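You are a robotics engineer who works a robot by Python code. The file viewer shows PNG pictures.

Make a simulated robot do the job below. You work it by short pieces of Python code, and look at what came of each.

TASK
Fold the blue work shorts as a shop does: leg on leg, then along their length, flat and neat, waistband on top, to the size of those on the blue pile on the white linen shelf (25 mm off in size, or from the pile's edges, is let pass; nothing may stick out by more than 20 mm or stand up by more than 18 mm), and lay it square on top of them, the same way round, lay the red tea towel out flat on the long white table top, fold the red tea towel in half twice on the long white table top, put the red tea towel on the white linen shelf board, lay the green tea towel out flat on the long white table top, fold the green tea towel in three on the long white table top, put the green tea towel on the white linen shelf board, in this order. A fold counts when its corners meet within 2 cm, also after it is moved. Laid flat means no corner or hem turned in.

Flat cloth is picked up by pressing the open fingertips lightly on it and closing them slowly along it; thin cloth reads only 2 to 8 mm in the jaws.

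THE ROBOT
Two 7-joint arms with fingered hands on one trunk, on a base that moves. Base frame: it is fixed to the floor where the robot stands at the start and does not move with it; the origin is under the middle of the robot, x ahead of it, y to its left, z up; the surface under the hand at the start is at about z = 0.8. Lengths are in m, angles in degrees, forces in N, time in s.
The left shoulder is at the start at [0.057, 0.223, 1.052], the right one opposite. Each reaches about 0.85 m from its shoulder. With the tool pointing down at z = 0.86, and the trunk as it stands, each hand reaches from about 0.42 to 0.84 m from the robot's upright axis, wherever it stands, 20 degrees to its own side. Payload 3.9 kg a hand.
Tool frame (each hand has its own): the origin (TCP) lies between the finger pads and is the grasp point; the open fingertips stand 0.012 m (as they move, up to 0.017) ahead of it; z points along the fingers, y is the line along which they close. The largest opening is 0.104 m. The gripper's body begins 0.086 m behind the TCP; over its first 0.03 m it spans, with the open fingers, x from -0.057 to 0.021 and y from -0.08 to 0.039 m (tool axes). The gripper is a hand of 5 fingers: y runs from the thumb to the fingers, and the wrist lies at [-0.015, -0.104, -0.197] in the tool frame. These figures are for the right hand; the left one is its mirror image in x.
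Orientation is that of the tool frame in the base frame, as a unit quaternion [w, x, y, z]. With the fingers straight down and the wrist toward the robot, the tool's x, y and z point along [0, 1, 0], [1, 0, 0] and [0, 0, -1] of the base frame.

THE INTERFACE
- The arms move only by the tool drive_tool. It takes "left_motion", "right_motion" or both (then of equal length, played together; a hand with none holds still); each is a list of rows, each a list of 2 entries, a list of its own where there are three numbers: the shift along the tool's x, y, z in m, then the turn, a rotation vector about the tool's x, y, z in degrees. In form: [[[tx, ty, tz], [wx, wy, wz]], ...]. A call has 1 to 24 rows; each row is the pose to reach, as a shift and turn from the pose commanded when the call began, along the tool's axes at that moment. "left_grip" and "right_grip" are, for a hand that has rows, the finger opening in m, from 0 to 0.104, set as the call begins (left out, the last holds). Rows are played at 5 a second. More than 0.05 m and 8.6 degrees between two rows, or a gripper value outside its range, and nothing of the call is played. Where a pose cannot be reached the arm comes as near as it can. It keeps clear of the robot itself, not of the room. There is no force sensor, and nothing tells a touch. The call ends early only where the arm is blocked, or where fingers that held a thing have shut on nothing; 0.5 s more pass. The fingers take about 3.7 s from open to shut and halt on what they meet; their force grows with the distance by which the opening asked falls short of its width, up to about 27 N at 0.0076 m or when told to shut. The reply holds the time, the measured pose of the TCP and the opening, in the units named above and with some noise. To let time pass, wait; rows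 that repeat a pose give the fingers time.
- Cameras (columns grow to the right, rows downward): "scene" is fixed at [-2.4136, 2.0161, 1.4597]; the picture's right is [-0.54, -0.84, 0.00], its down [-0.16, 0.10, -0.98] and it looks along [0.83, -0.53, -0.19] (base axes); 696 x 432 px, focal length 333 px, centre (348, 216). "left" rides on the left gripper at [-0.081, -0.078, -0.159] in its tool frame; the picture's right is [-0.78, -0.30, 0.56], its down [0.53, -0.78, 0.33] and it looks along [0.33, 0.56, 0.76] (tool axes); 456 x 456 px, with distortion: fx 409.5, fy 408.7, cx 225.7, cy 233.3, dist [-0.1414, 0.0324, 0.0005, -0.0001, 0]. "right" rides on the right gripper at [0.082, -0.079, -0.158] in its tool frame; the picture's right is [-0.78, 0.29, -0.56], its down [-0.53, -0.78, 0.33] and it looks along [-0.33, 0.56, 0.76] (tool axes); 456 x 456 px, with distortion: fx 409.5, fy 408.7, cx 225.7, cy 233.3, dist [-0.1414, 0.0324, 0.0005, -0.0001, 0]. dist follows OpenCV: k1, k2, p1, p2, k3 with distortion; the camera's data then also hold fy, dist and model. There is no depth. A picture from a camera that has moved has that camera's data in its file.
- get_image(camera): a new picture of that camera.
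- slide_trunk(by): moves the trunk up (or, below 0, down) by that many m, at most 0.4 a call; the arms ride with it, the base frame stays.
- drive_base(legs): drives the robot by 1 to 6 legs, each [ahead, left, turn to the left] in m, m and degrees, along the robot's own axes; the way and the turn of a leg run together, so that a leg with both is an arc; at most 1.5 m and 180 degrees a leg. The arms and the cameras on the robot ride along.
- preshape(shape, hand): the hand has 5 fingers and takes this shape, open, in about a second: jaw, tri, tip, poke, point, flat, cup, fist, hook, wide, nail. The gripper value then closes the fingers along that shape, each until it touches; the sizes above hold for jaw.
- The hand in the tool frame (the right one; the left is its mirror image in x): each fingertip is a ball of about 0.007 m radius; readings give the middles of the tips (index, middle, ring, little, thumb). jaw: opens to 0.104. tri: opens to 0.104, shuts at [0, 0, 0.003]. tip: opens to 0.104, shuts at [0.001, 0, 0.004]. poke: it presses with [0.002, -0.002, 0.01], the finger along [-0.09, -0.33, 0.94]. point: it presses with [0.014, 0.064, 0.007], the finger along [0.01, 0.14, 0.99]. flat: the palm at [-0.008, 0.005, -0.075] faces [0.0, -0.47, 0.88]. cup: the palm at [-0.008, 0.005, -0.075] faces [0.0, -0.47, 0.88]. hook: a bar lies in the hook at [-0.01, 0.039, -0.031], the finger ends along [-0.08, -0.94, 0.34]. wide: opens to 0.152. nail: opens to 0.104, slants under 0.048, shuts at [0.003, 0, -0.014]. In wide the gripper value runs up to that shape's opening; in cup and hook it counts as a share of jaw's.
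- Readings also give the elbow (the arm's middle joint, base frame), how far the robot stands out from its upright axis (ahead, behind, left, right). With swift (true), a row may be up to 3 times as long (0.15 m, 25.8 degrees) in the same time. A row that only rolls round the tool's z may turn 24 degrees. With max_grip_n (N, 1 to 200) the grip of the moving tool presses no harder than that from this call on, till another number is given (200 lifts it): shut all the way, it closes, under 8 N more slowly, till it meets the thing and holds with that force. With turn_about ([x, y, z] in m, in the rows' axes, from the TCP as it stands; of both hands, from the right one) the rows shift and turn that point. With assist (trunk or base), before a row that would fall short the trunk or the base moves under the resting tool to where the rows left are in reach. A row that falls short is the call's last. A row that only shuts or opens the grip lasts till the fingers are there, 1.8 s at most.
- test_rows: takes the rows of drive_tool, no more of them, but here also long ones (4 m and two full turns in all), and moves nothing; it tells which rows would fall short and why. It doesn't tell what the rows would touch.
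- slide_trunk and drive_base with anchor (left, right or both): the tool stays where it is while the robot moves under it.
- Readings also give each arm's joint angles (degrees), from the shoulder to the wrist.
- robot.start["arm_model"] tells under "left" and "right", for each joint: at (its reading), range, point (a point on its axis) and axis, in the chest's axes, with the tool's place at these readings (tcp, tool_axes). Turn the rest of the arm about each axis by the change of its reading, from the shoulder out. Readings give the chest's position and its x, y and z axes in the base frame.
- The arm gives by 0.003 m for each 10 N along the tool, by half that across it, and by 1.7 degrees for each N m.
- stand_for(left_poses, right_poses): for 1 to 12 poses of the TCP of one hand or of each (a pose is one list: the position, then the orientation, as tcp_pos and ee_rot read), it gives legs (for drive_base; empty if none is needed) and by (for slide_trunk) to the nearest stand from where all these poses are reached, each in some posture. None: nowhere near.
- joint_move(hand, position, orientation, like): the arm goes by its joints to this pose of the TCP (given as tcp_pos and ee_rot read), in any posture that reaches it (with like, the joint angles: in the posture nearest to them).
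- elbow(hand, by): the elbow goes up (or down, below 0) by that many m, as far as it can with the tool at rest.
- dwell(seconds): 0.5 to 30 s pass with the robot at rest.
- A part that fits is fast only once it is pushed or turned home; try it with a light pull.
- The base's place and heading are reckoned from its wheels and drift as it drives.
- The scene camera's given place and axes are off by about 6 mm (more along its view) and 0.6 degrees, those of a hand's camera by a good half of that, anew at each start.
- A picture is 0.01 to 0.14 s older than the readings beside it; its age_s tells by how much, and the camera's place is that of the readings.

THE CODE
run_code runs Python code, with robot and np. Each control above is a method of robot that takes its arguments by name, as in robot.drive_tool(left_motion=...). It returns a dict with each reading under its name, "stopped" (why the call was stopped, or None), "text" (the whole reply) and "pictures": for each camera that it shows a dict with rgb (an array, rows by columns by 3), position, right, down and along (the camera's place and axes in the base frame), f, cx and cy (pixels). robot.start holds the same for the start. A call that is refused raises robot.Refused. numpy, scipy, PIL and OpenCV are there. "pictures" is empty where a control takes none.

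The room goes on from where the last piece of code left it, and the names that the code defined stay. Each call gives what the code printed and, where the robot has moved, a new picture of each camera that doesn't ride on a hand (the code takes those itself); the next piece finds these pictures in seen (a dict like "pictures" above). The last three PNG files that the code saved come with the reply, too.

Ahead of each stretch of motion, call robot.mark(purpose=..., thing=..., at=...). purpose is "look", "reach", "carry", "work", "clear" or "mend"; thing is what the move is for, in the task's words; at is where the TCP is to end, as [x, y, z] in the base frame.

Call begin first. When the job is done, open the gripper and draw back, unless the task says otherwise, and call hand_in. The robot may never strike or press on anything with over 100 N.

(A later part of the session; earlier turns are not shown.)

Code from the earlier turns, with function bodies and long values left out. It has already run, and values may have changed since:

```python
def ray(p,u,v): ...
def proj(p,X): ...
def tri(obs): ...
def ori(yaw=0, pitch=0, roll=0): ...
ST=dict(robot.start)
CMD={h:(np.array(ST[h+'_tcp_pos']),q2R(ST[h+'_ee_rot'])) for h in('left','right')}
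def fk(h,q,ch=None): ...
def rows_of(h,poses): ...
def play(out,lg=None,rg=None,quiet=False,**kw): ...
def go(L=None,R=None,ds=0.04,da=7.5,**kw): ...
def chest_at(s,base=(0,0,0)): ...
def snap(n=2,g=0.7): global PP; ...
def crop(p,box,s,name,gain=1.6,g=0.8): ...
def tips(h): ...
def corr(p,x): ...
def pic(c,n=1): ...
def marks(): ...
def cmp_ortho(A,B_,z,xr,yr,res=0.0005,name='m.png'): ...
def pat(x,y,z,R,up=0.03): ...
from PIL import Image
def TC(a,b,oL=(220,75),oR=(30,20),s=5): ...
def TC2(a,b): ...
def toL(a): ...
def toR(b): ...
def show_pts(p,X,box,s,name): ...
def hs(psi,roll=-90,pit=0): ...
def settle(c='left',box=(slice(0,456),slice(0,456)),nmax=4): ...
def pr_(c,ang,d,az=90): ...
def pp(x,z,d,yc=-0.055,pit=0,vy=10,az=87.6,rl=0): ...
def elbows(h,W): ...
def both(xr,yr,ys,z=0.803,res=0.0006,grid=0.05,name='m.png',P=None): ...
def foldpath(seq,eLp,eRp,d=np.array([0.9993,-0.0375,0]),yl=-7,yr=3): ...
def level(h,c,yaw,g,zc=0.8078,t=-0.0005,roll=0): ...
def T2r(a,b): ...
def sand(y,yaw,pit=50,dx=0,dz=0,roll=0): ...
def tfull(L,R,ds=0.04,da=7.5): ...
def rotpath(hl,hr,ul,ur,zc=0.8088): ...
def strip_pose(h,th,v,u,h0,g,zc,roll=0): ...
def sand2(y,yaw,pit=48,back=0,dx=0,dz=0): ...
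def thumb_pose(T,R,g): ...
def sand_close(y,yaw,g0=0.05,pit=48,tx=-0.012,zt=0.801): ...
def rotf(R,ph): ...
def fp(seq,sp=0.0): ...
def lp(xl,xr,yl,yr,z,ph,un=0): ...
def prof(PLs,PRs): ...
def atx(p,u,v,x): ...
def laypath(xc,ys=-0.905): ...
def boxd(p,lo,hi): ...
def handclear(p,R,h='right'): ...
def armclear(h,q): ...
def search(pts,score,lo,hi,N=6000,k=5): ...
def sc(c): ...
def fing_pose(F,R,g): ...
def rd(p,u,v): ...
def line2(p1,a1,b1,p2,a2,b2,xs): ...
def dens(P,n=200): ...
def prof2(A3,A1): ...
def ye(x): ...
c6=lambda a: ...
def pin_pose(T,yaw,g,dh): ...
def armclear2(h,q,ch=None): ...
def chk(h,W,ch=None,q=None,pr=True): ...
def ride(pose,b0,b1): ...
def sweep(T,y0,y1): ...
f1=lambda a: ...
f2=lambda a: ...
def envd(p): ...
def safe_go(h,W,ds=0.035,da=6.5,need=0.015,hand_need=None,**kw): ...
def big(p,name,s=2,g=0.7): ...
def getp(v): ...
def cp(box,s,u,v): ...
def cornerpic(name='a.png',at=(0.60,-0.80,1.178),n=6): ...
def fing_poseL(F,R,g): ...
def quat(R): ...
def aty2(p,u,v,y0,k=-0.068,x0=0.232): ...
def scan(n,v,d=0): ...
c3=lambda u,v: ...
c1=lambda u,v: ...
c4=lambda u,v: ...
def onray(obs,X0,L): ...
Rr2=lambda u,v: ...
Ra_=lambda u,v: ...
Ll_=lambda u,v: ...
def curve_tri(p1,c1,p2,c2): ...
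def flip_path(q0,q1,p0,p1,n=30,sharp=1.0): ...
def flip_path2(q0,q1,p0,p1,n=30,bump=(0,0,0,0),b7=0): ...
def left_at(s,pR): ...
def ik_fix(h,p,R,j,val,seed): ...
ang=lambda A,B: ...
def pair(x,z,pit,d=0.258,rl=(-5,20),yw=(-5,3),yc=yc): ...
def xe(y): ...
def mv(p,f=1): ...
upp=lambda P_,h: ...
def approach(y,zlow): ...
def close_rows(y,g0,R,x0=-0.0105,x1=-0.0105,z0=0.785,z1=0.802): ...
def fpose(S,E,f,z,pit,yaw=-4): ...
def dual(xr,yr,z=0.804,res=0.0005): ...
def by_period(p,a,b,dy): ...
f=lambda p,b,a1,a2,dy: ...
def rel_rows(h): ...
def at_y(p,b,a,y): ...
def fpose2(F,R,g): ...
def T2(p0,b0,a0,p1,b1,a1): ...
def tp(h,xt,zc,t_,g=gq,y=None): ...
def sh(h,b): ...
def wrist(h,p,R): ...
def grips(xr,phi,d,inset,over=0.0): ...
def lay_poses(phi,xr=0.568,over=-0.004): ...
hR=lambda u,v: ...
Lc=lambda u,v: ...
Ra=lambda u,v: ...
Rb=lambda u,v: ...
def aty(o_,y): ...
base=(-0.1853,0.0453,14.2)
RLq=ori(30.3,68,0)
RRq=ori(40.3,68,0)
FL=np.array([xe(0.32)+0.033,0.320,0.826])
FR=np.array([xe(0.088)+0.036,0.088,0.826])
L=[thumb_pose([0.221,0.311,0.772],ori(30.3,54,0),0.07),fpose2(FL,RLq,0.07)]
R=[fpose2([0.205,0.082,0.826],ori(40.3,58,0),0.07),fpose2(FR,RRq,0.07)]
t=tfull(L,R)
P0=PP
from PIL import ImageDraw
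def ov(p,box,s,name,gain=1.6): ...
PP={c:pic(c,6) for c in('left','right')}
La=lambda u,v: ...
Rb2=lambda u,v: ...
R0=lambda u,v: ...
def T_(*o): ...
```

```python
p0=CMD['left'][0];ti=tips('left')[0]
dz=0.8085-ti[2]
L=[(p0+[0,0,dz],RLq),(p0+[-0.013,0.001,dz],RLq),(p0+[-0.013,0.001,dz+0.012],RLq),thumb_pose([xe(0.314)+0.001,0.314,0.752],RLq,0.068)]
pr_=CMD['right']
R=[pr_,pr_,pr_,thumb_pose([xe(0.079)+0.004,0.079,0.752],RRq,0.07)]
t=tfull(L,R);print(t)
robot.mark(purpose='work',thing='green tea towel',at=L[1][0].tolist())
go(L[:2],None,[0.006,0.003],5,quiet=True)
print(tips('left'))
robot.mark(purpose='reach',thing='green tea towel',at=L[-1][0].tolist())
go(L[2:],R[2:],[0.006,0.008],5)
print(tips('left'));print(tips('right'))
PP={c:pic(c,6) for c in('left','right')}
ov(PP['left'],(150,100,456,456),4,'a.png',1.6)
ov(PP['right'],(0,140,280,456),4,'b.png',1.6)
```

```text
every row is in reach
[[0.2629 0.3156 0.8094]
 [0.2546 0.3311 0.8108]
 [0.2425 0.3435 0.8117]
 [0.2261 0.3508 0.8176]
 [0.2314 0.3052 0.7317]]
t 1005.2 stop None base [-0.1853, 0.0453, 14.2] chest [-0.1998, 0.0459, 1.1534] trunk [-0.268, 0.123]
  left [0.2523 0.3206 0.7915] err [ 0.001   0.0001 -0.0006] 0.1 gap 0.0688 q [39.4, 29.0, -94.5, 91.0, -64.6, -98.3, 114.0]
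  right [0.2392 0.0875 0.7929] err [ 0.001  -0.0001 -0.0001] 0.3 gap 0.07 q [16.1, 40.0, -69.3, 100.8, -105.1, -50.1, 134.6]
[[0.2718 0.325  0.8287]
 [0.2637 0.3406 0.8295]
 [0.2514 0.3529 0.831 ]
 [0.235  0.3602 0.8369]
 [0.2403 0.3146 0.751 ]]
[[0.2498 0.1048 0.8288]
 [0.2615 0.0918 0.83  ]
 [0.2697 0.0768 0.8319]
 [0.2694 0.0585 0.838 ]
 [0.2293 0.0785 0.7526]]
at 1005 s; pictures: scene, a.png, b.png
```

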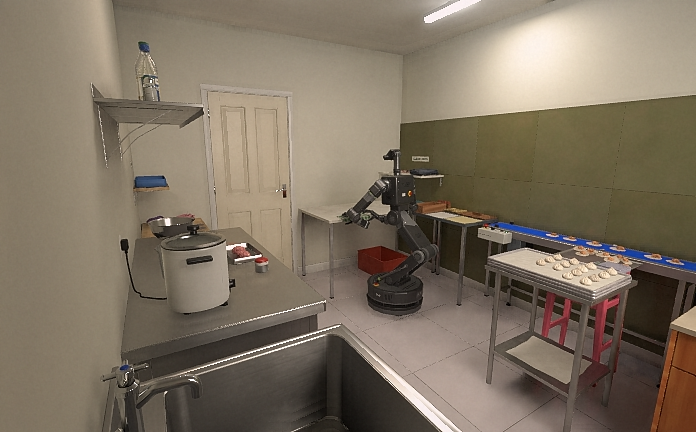

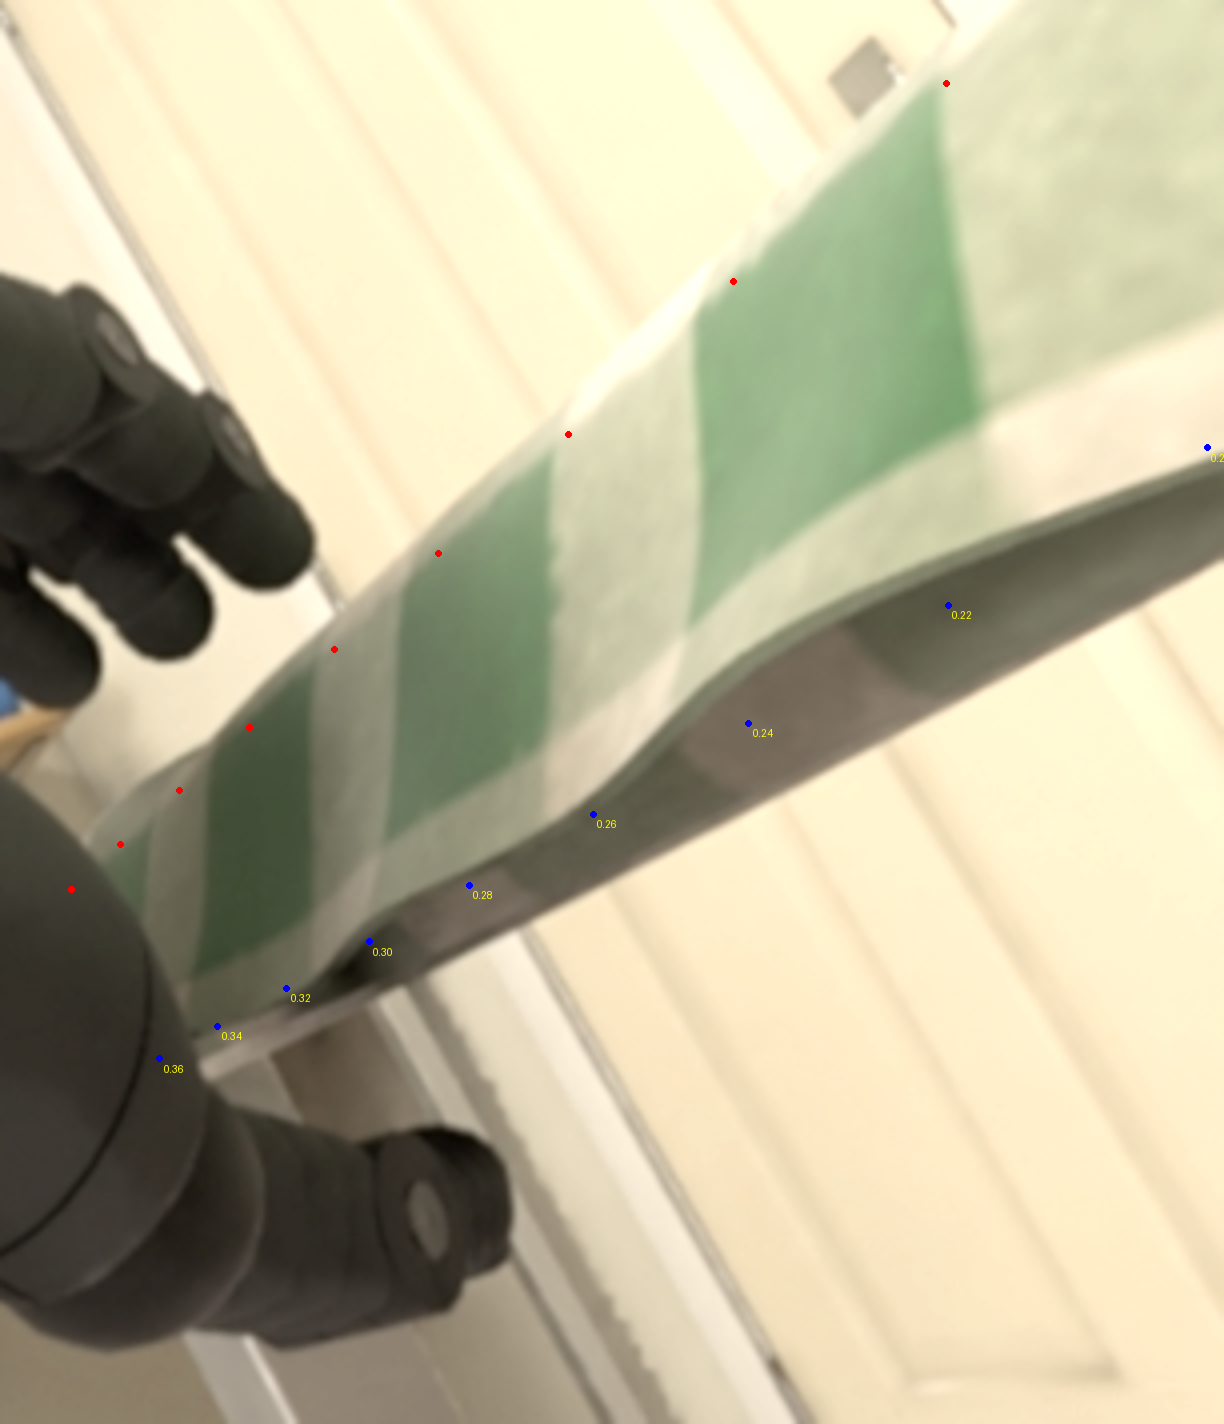

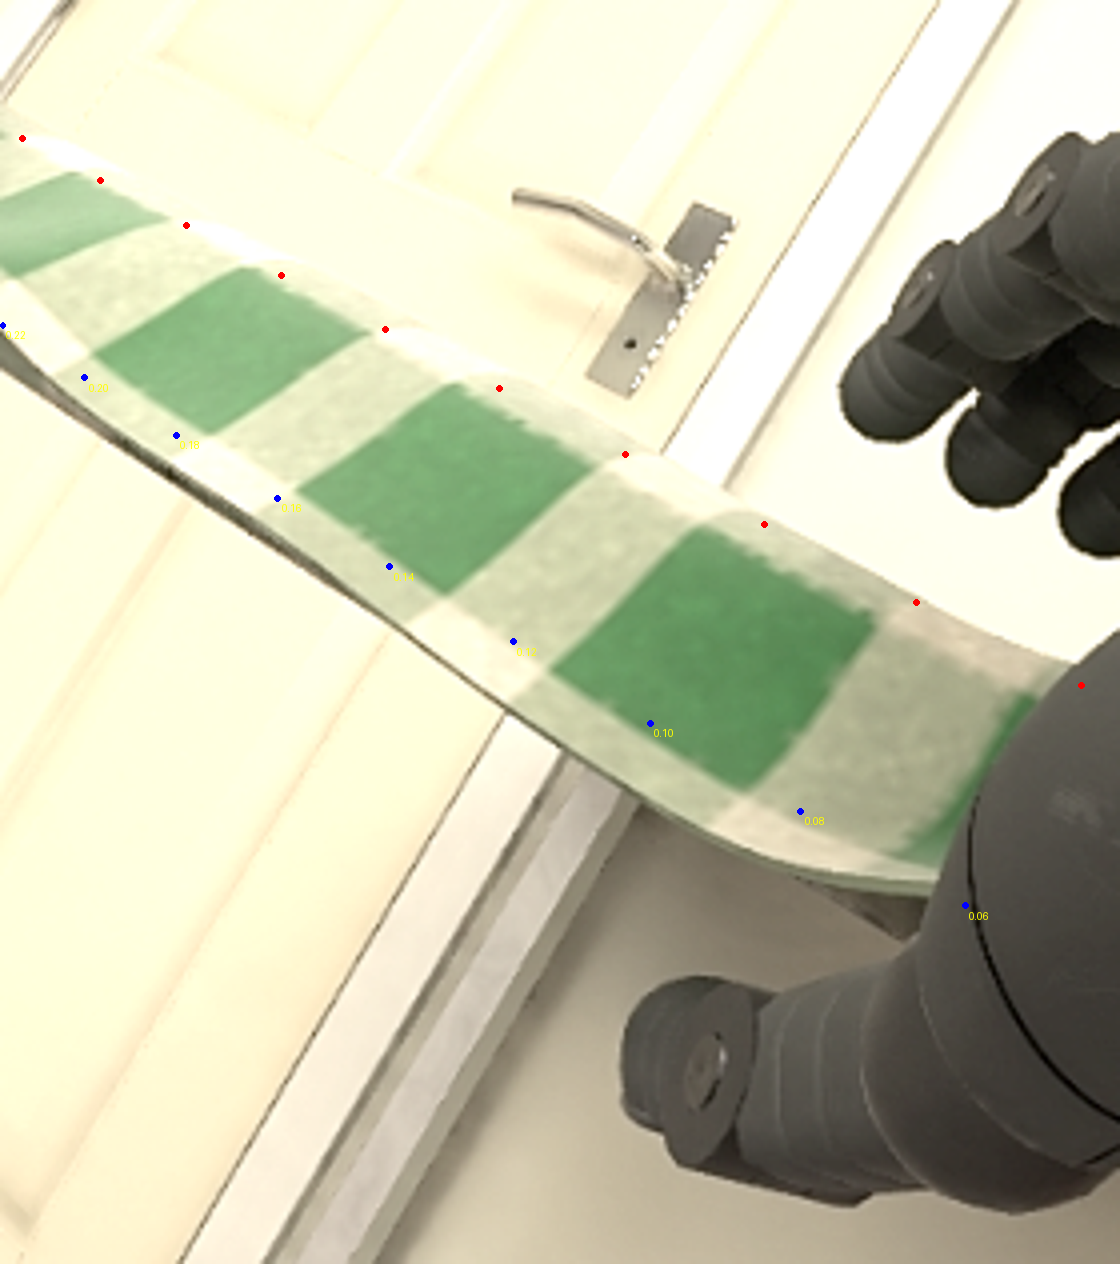

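```python
arc=[(0.002,0.7585),(-0.001,0.7605),(-0.0045,0.7625),(-0.0085,0.767),(-0.0125,0.774),(-0.0155,0.783),(-0.0165,0.791)]
L=[thumb_pose([xe(0.314)+a_-0.0008,0.314,z_+0.0006],RLq,0.068) for a_,z_ in arc]
R=[thumb_pose([xe(0.079)+a_-0.0005,0.079,z_-0.0004],RRq,0.07) for a_,z_ in arc]
robot.mark(purpose='reach',thing='green tea towel',at=L[-1][0].tolist())
go(L,R,0.006,5)
print(tips('left'));print(tips('right'))
PP={c:pic(c,6) for c in('left','right')}
ov(PP['left'],(150,200,456,456),5,'a.png',1.4)
ov(PP['right'],(0,200,300,456),5,'b.png',1.4)
```

```text
t 1008.1 stop None base [-0.1853, 0.0453, 14.2] chest [-0.2, 0.0459, 1.1532] trunk [-0.268, 0.123]
  left [0.2338 0.3201 0.8319] err [ 0.0008 -0.0004  0.0002] 0.3 gap 0.0688 q [38.1, 33.4, -91.2, 102.3, -66.7, -98.6, 106.5]
  right [0.218  0.0879 0.8312] err [ 0.0008  0.0003 -0.0004] 0.3 gap 0.07 q [13.4, 42.7, -67.3, 111.0, -100.1, -48.1, 125.7]
[[0.2533 0.3245 0.8691]
 [0.2452 0.3402 0.8698]
 [0.233  0.3525 0.8714]
 [0.2165 0.3598 0.8772]
 [0.2218 0.314  0.7914]]
[[0.2286 0.1052 0.8671]
 [0.2403 0.0922 0.8683]
 [0.2485 0.0772 0.8702]
 [0.2482 0.0589 0.8763]
 [0.2081 0.0789 0.7909]]
at 1008 s; pictures: scene, a.png, b.png
```

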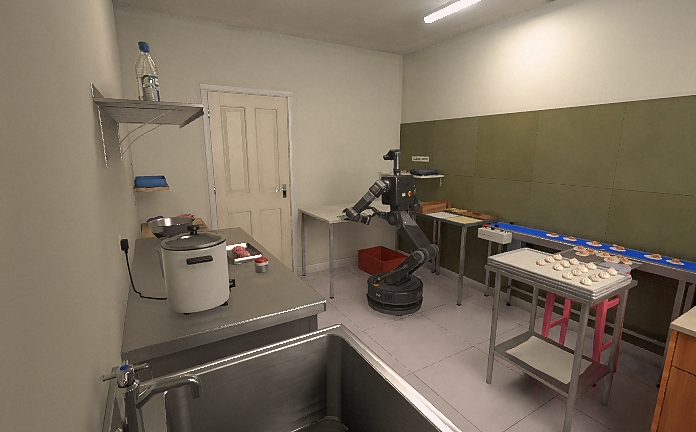

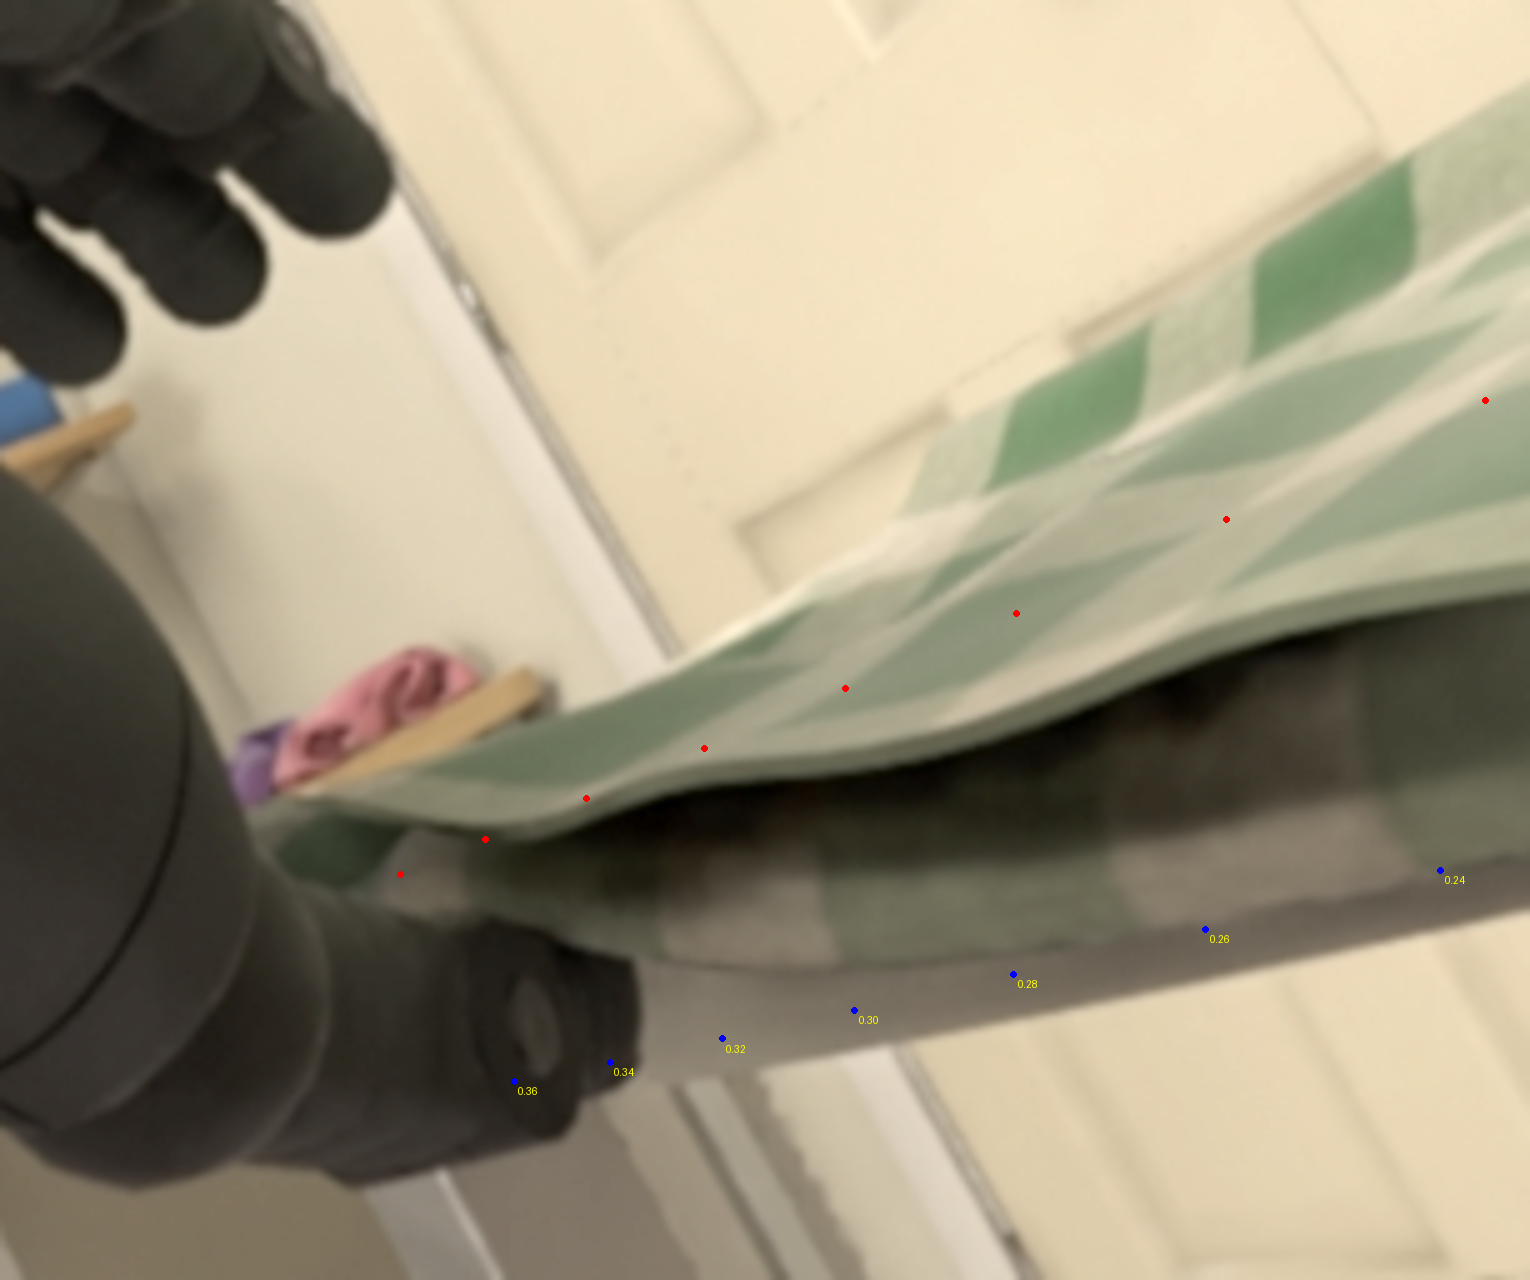

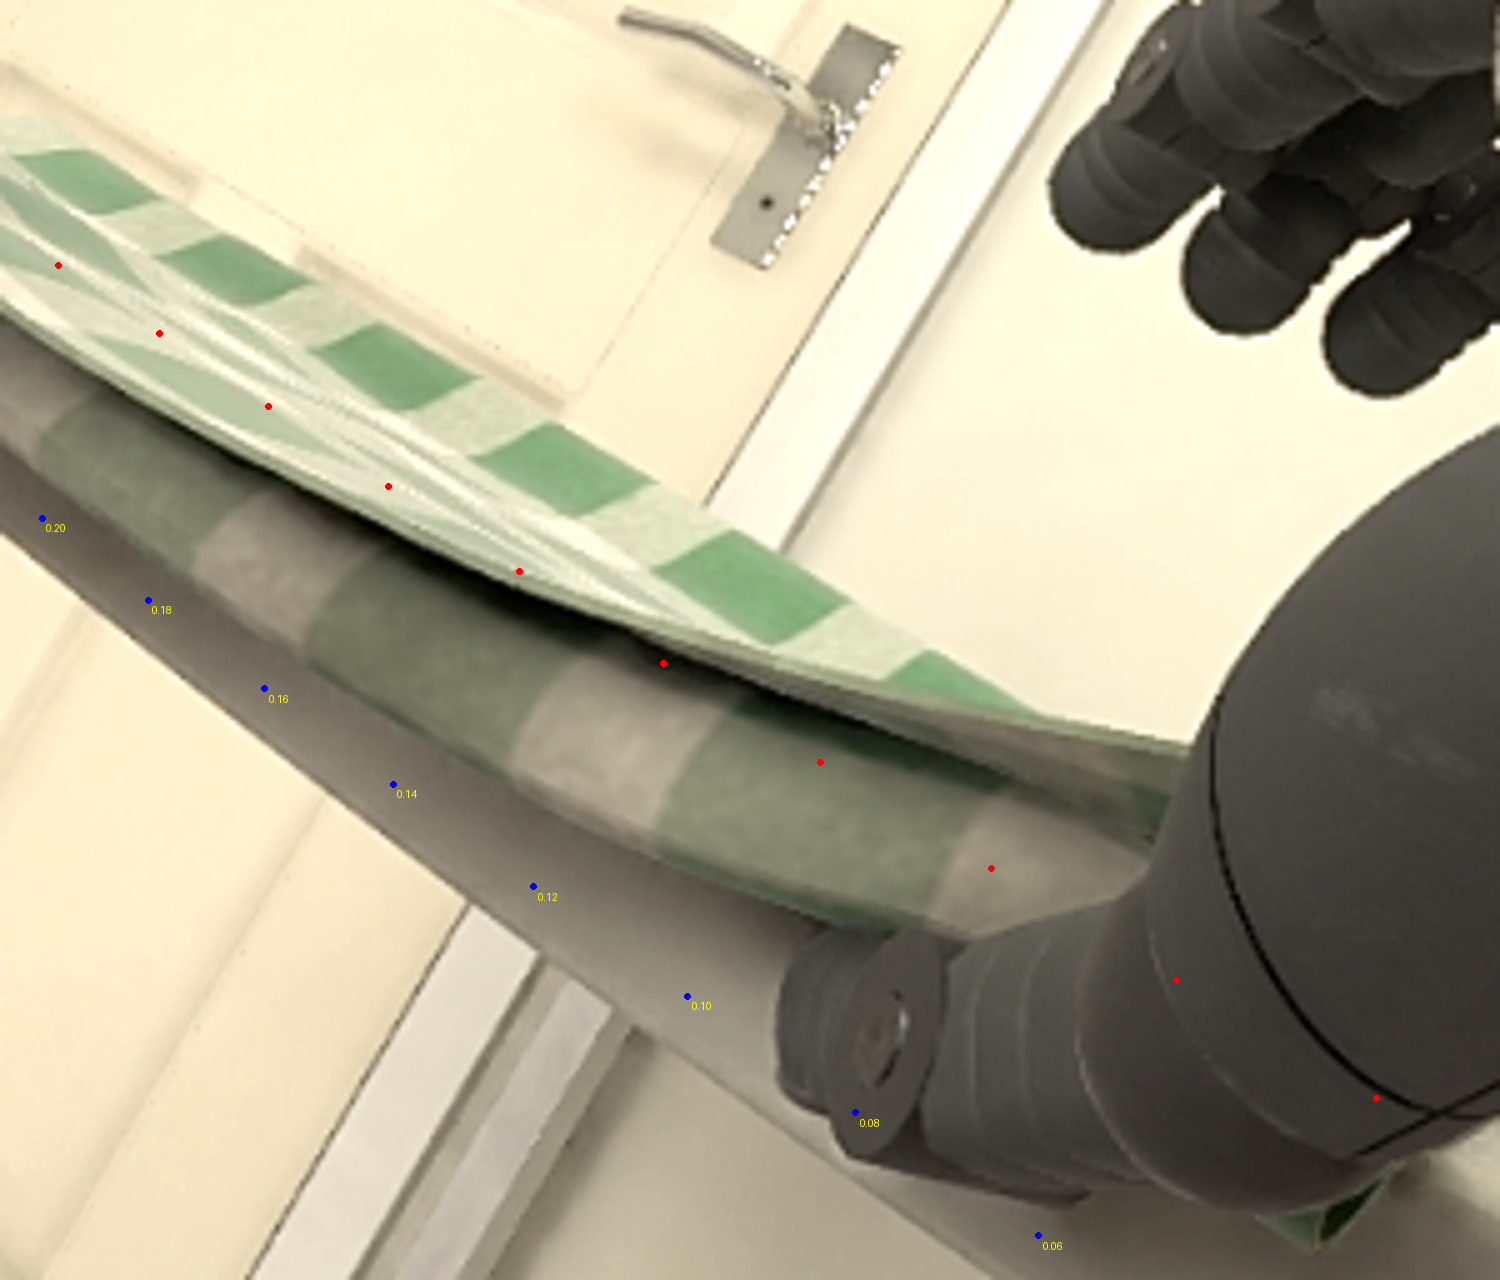

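```python
def close2(y,g0,yaw,x0,x1,z0,z1,p0,p1):
    n=int(np.ceil(0.07/0.0056));rows=[]
    for i in range(1,n+3):
        g=max(g0-0.0056*max(i-0.5,0),0.001);f=min(i/10,1)
        rows.append(thumb_pose([xe(y)+x0+(x1-x0)*f,y,z0+(z1-z0)*f],ori(yaw,p0+(p1-p0)*f,0),g))
    return rows
rl=close2(0.314,0.0688,30.3,-0.0173,-0.014,0.7916,0.803,68,60)
rr=close2(0.079,0.070,40.3,-0.017,-0.014,0.7906,0.803,68,60)
print(robot.test_rows(left_motion=rows_of('left',rl),right_motion=rows_of('right',rr))['text'][:80])
robot.mark(purpose='reach',thing='green tea towel',at=rl[-1][0].tolist())
r=play({'left':rl,'right':rr},lg=0.0,rg=0.0,max_grip_n=27)
print(tips('left'));print(tips('right'))
PP={c:pic(c,6) for c in('left','right')}
ov(PP['left'],(130,150,456,456),5,'a.png',1.4)
ov(PP['right'],(0,150,330,456),5,'b.png',1.4)
```

```text
every row is in reach
left fingertips at the last pose, as now bent (base frame)
t 1011.7 stop None base [-0.1853, 0.0453, 14.2] chest [-0.2001, 0.0458, 1.1532] trunk [-0.268, 0.123]
  left [0.2272 0.3149 0.8118] err [ 0.0007  0.0001 -0.0001] 0.4 gap 0.0 q [36.6, 33.7, -89.5, 105.0, -60.7, -96.6, 104.4]
  right [0.2121 0.0803 0.8119] err [0.0008 0.0002 0.    ] 0.2 gap 0.0 q [12.5, 44.8, -67.0, 114.1, -90.1, -44.4, 118.3]
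[[0.2355 0.3112 0.8124]
 [0.2263 0.3274 0.8119]
 [0.2135 0.3397 0.8112]
 [0.1966 0.3459 0.8204]
 [0.2268 0.3144 0.8022]]
[[0.2125 0.088  0.813 ]
 [0.2202 0.0776 0.8122]
 [0.2308 0.0606 0.8122]
 [0.2482 0.0542 0.8536]
 [0.209  0.0793 0.8003]]
at 1014 s; pictures: scene, a.png, b.png
```

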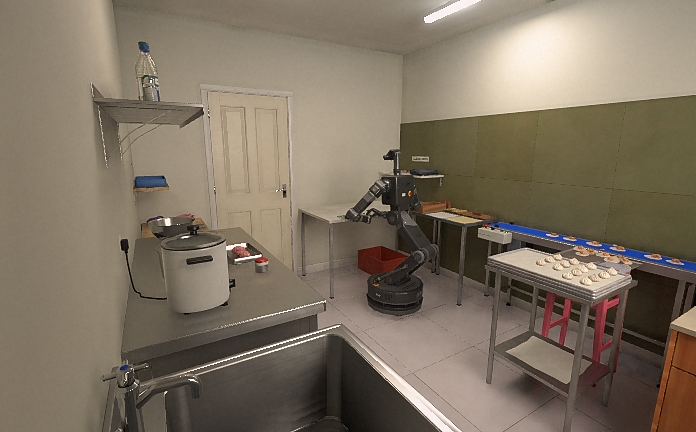

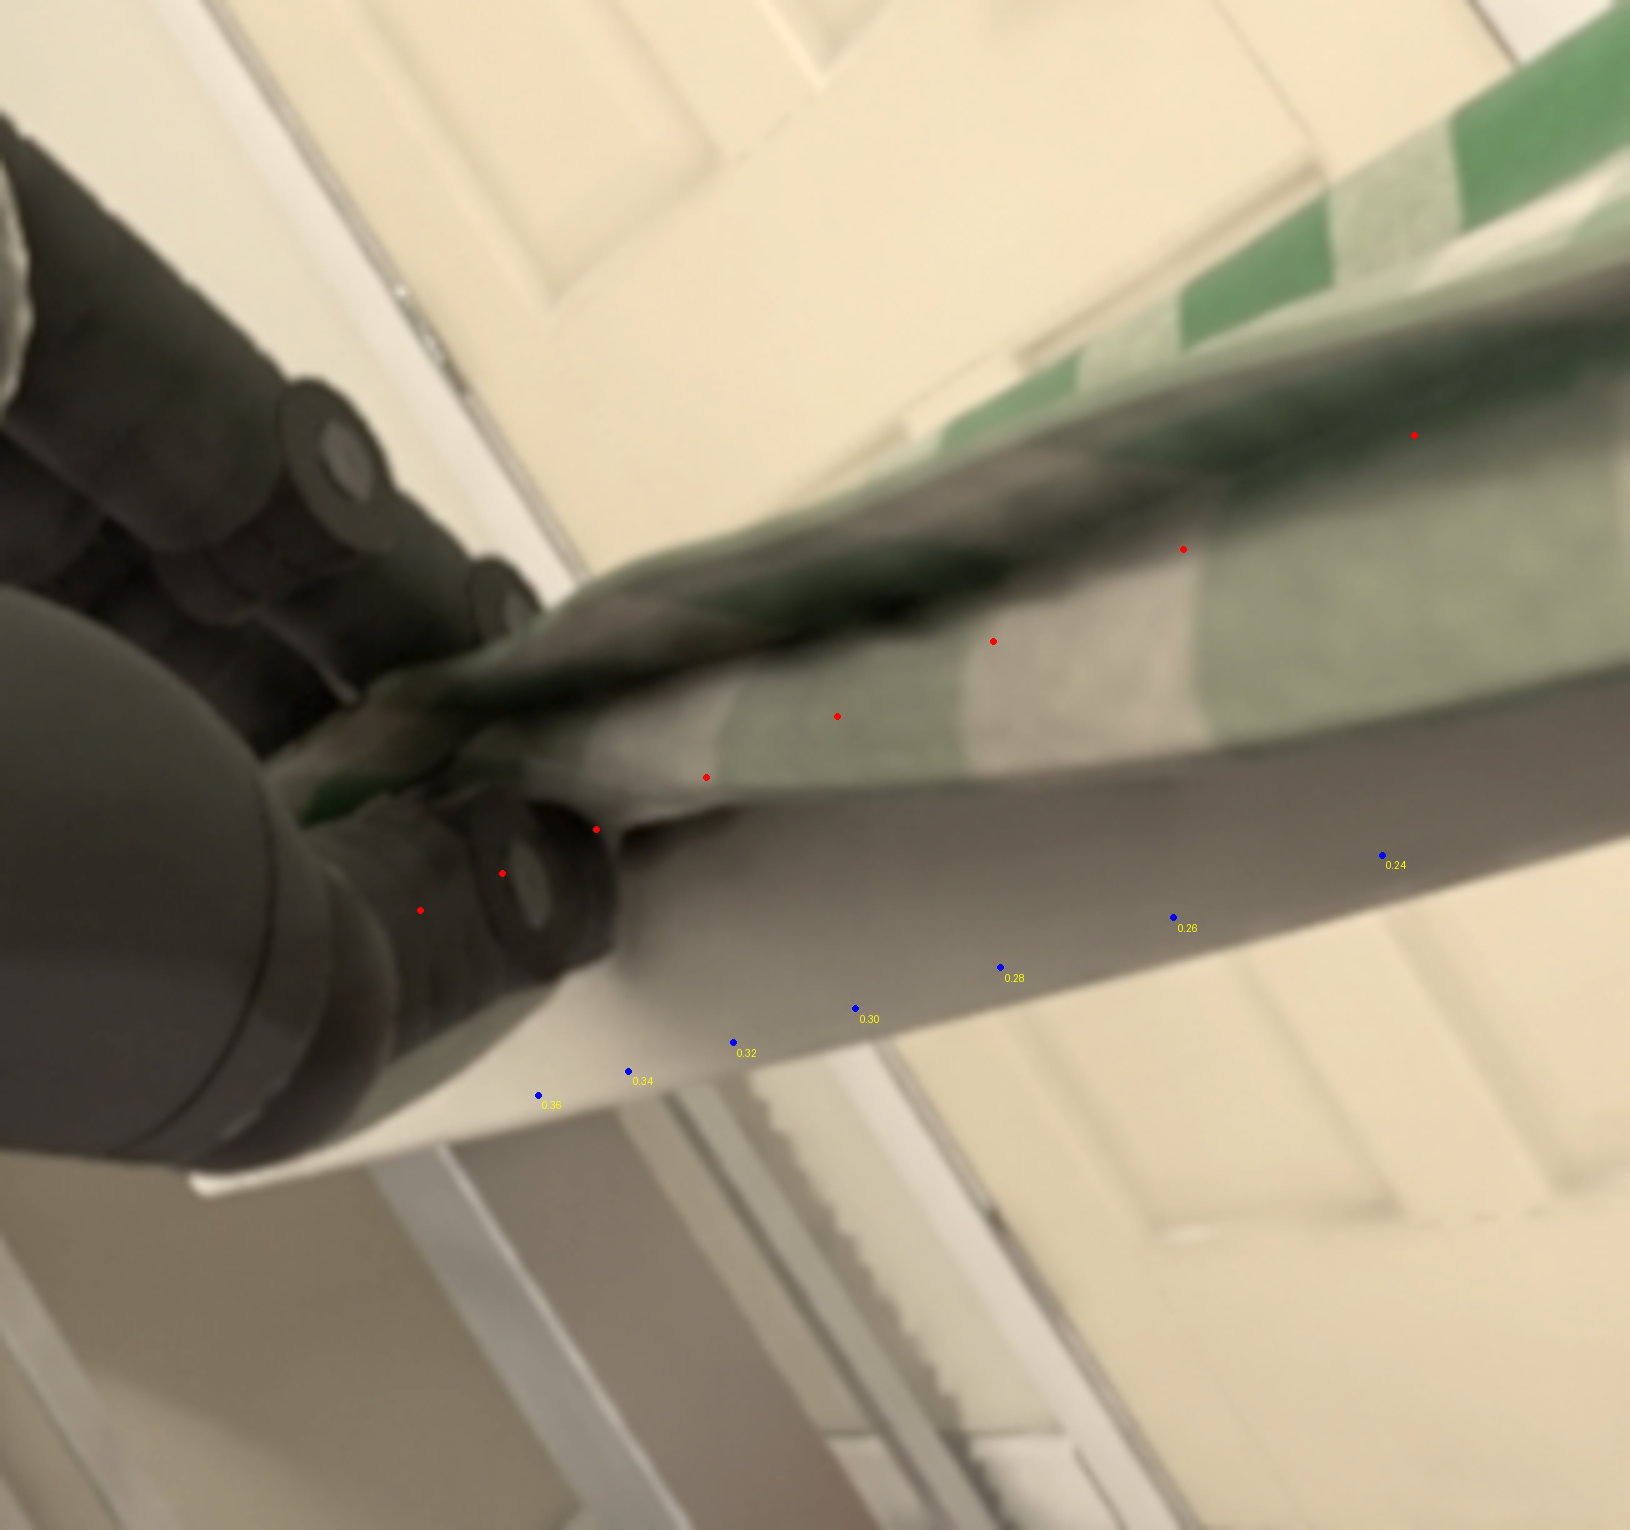

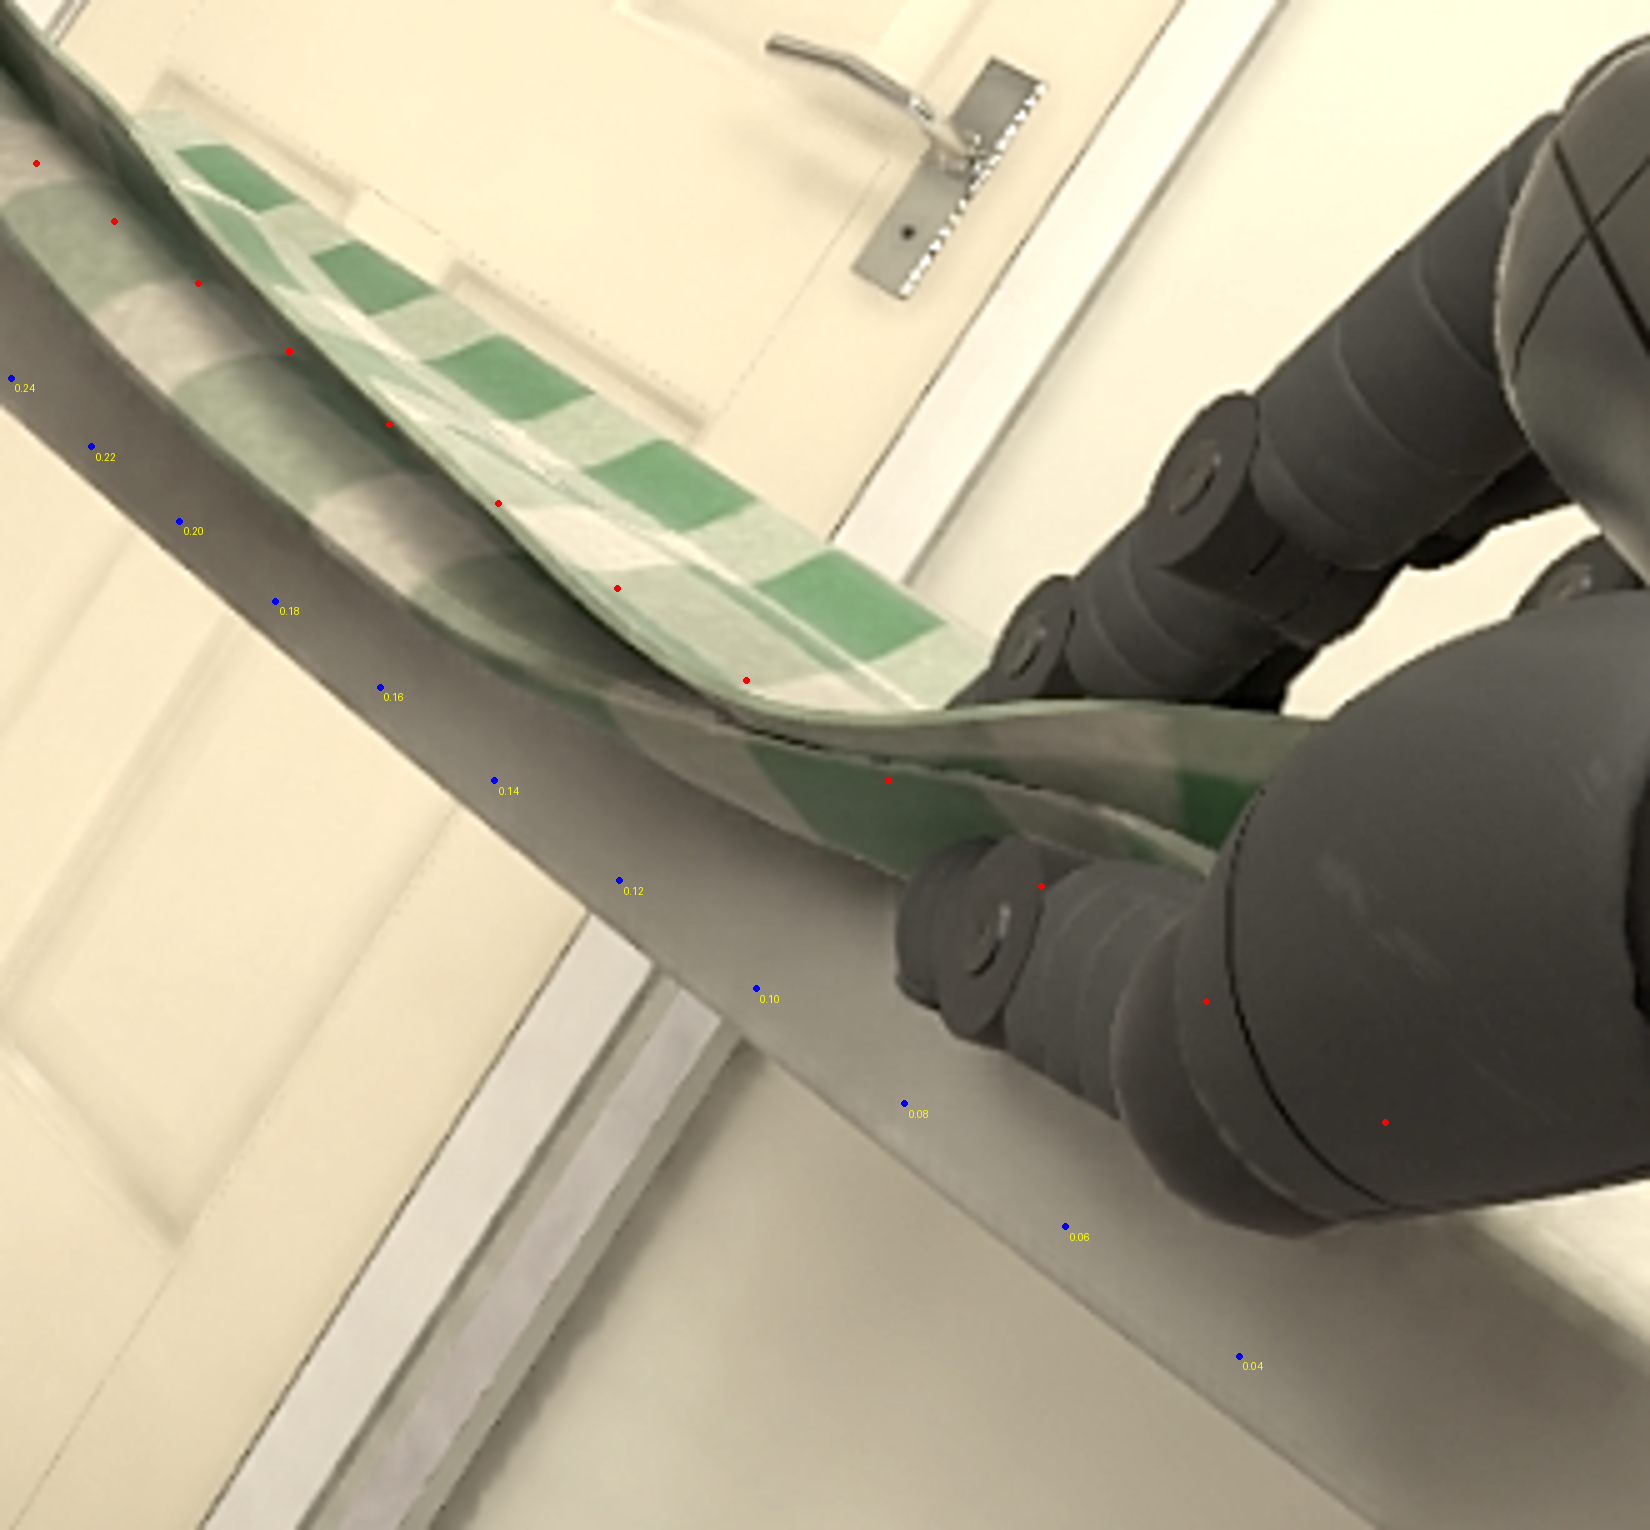

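```python
print(ST['chest axes'],ST['chest position'],chest_at(0.088,base))
def shp(h,s,b):
    c,C=chest_at(s,b);return c+C@np.array([0.0386,0.223 if h=='left' else -0.223,0])
print(shp('left',0.088,base),fk('left',ST['left_joint angles'])[2][1])
def depth(h,x,z,yaw,p_,s,b,lim=0.624):
    S=shp(h,s,b);R_=ori(yaw,p_,0)
    ys=np.arange(-0.55,-0.85,-0.001);ok=[y for y in ys if np.linalg.norm(wrist(h,np.array([x,y,z]),R_)-S)<=lim]
    return ok[-1] if ok else 0
for bx,by in((0.052,-0.193),(0.056,-0.207),(0.06,-0.22)):
  for s in (0.06,0.10,0.14):
    o=[]
    for hd in(-54,-58,-62,-66):
        b=(bx,by,hd)
        o.append((hd,round(depth('left',0.832,1.30,-52,66,s,b),3),round(depth('right',0.597,1.30,-40,66,s,b),3)))
    print(bx,by,s,o)
```

```text
[[0.9673, 0.2473, -0.0559], [-0.2476, 0.9689, 0.0003], [0.0542, 0.0136, 0.9984]] [-0.2001, 0.0458, 1.1532] (array([-0.18701537,  0.04433368,  1.148016  ]), array([[ 0.96512443, -0.24530739,  0.09142827],
       [ 0.24421402,  0.96944535,  0.02313491],
       [-0.09430987,  0.        ,  0.99554289]]))
[-0.20446511  0.26994666  1.14437564] [-0.2179304   0.27131905  1.1516191 ]
0.052 -0.193 0.06 [(-54, np.float64(-0.679), np.float64(-0.789)), (-58, np.float64(-0.7), np.float64(-0.758)), (-62, np.float64(-0.721), np.float64(-0.725)), (-66, np.float64(-0.74), np.float64(-0.691))]
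0.052 -0.193 0.1 [(-54, np.float64(-0.681), np.float64(-0.793)), (-58, np.float64(-0.702), np.float64(-0.762)), (-62, np.float64(-0.723), np.float64(-0.731)), (-66, np.float64(-0.743), np.float64(-0.699))]
0.052 -0.193 0.14 [(-54, np.float64(-0.678), np.float64(-0.79)), (-58, np.float64(-0.699), np.float64(-0.76)), (-62, np.float64(-0.72), np.float64(-0.73)), (-66, np.float64(-0.741), np.float64(-0.699))]
0.056 -0.207 0.06 [(-54, np.float64(-0.697), np.float64(-0.81)), (-58, np.float64(-0.719), np.float64(-0.779)), (-62, np.float64(-0.739), np.float64(-0.747)), (-66, np.float64(-0.759), np.float64(-0.714))]
0.056 -0.207 0.1 [(-54, np.float64(-0.699), np.float64(-0.813)), (-58, np.float64(-0.72), np.float64(-0.783)), (-62, np.float64(-0.741), np.float64(-0.753)), (-66, np.float64(-0.761), np.float64(-0.722))]
0.056 -0.207 0.14 [(-54, np.float64(-0.696), np.float64(-0.81)), (-58, np.float64(-0.718), np.float64(-0.781)), (-62, np.float64(-0.739), np.float64(-0.751)), (-66, np.float64(-0.759), np.float64(-0.722))]
0.06 -0.22 0.06 [(-54, np.float64(-0.715), np.float64(-0.83)), (-58, np.float64(-0.736), np.float64(-0.799)), (-62, np.float64(-0.756), np.float64(-0.768)), (-66, np.float64(-0.776), np.float64(-0.736))]
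0.06 -0.22 0.1 [(-54, np.float64(-0.716), np.float64(-0.833)), (-58, np.float64(-0.738), np.float64(-0.803)), (-62, np.float64(-0.758), np.float64(-0.773)), (-66, np.float64(-0.778), np.float64(-0.743))]
0.06 -0.22 0.14 [(-54, np.float64(-0.713), np.float64(-0.83)), (-58, np.float64(-0.735), np.float64(-0.801)), (-62, np.float64(-0.756), np.float64(-0.772)), (-66, np.float64(-0.776), np.float64(-0.743))]
at 1014 s; pictures: none, as the robot has not moved
```

```python
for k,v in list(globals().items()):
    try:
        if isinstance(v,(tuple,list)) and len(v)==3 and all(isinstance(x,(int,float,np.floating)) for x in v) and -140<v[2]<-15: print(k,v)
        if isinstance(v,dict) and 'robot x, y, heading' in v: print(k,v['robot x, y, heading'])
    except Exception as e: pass
ps=pic('scene',8)
crop(ps,(340,140,500,330),8,'a.png',1.3)
im=Image.open('a.png');d_=ImageDraw.Draw(im)
def mk(X,c,r=3):
    u,v=proj(ps,X)[0];U,V=(u+.5-340)*8,(v+.5-140)*8;d_.ellipse([U-r,V-r,U+r,V+r],fill=c)
for a_ in np.radians(np.arange(0,360,10)):
    mk([-0.1853+0.265*np.cos(a_),0.0453+0.265*np.sin(a_),0.02],'yellow',2)
    mk([0.06+0.265*np.cos(a_),-0.22+0.265*np.sin(a_),0.0],'cyan',2)
for z in np.arange(0,0.8,0.1): mk([0.15,-0.49,z],'magenta')
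for z in np.arange(0,0.21,0.1): mk([0.345,-0.209,z],'lime')
im.save('a.png')
```

```text
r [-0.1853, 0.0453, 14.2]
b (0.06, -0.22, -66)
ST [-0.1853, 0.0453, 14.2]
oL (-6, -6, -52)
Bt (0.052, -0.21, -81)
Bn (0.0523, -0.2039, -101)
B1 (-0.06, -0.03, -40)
at 1014 s; pictures: a.png
```

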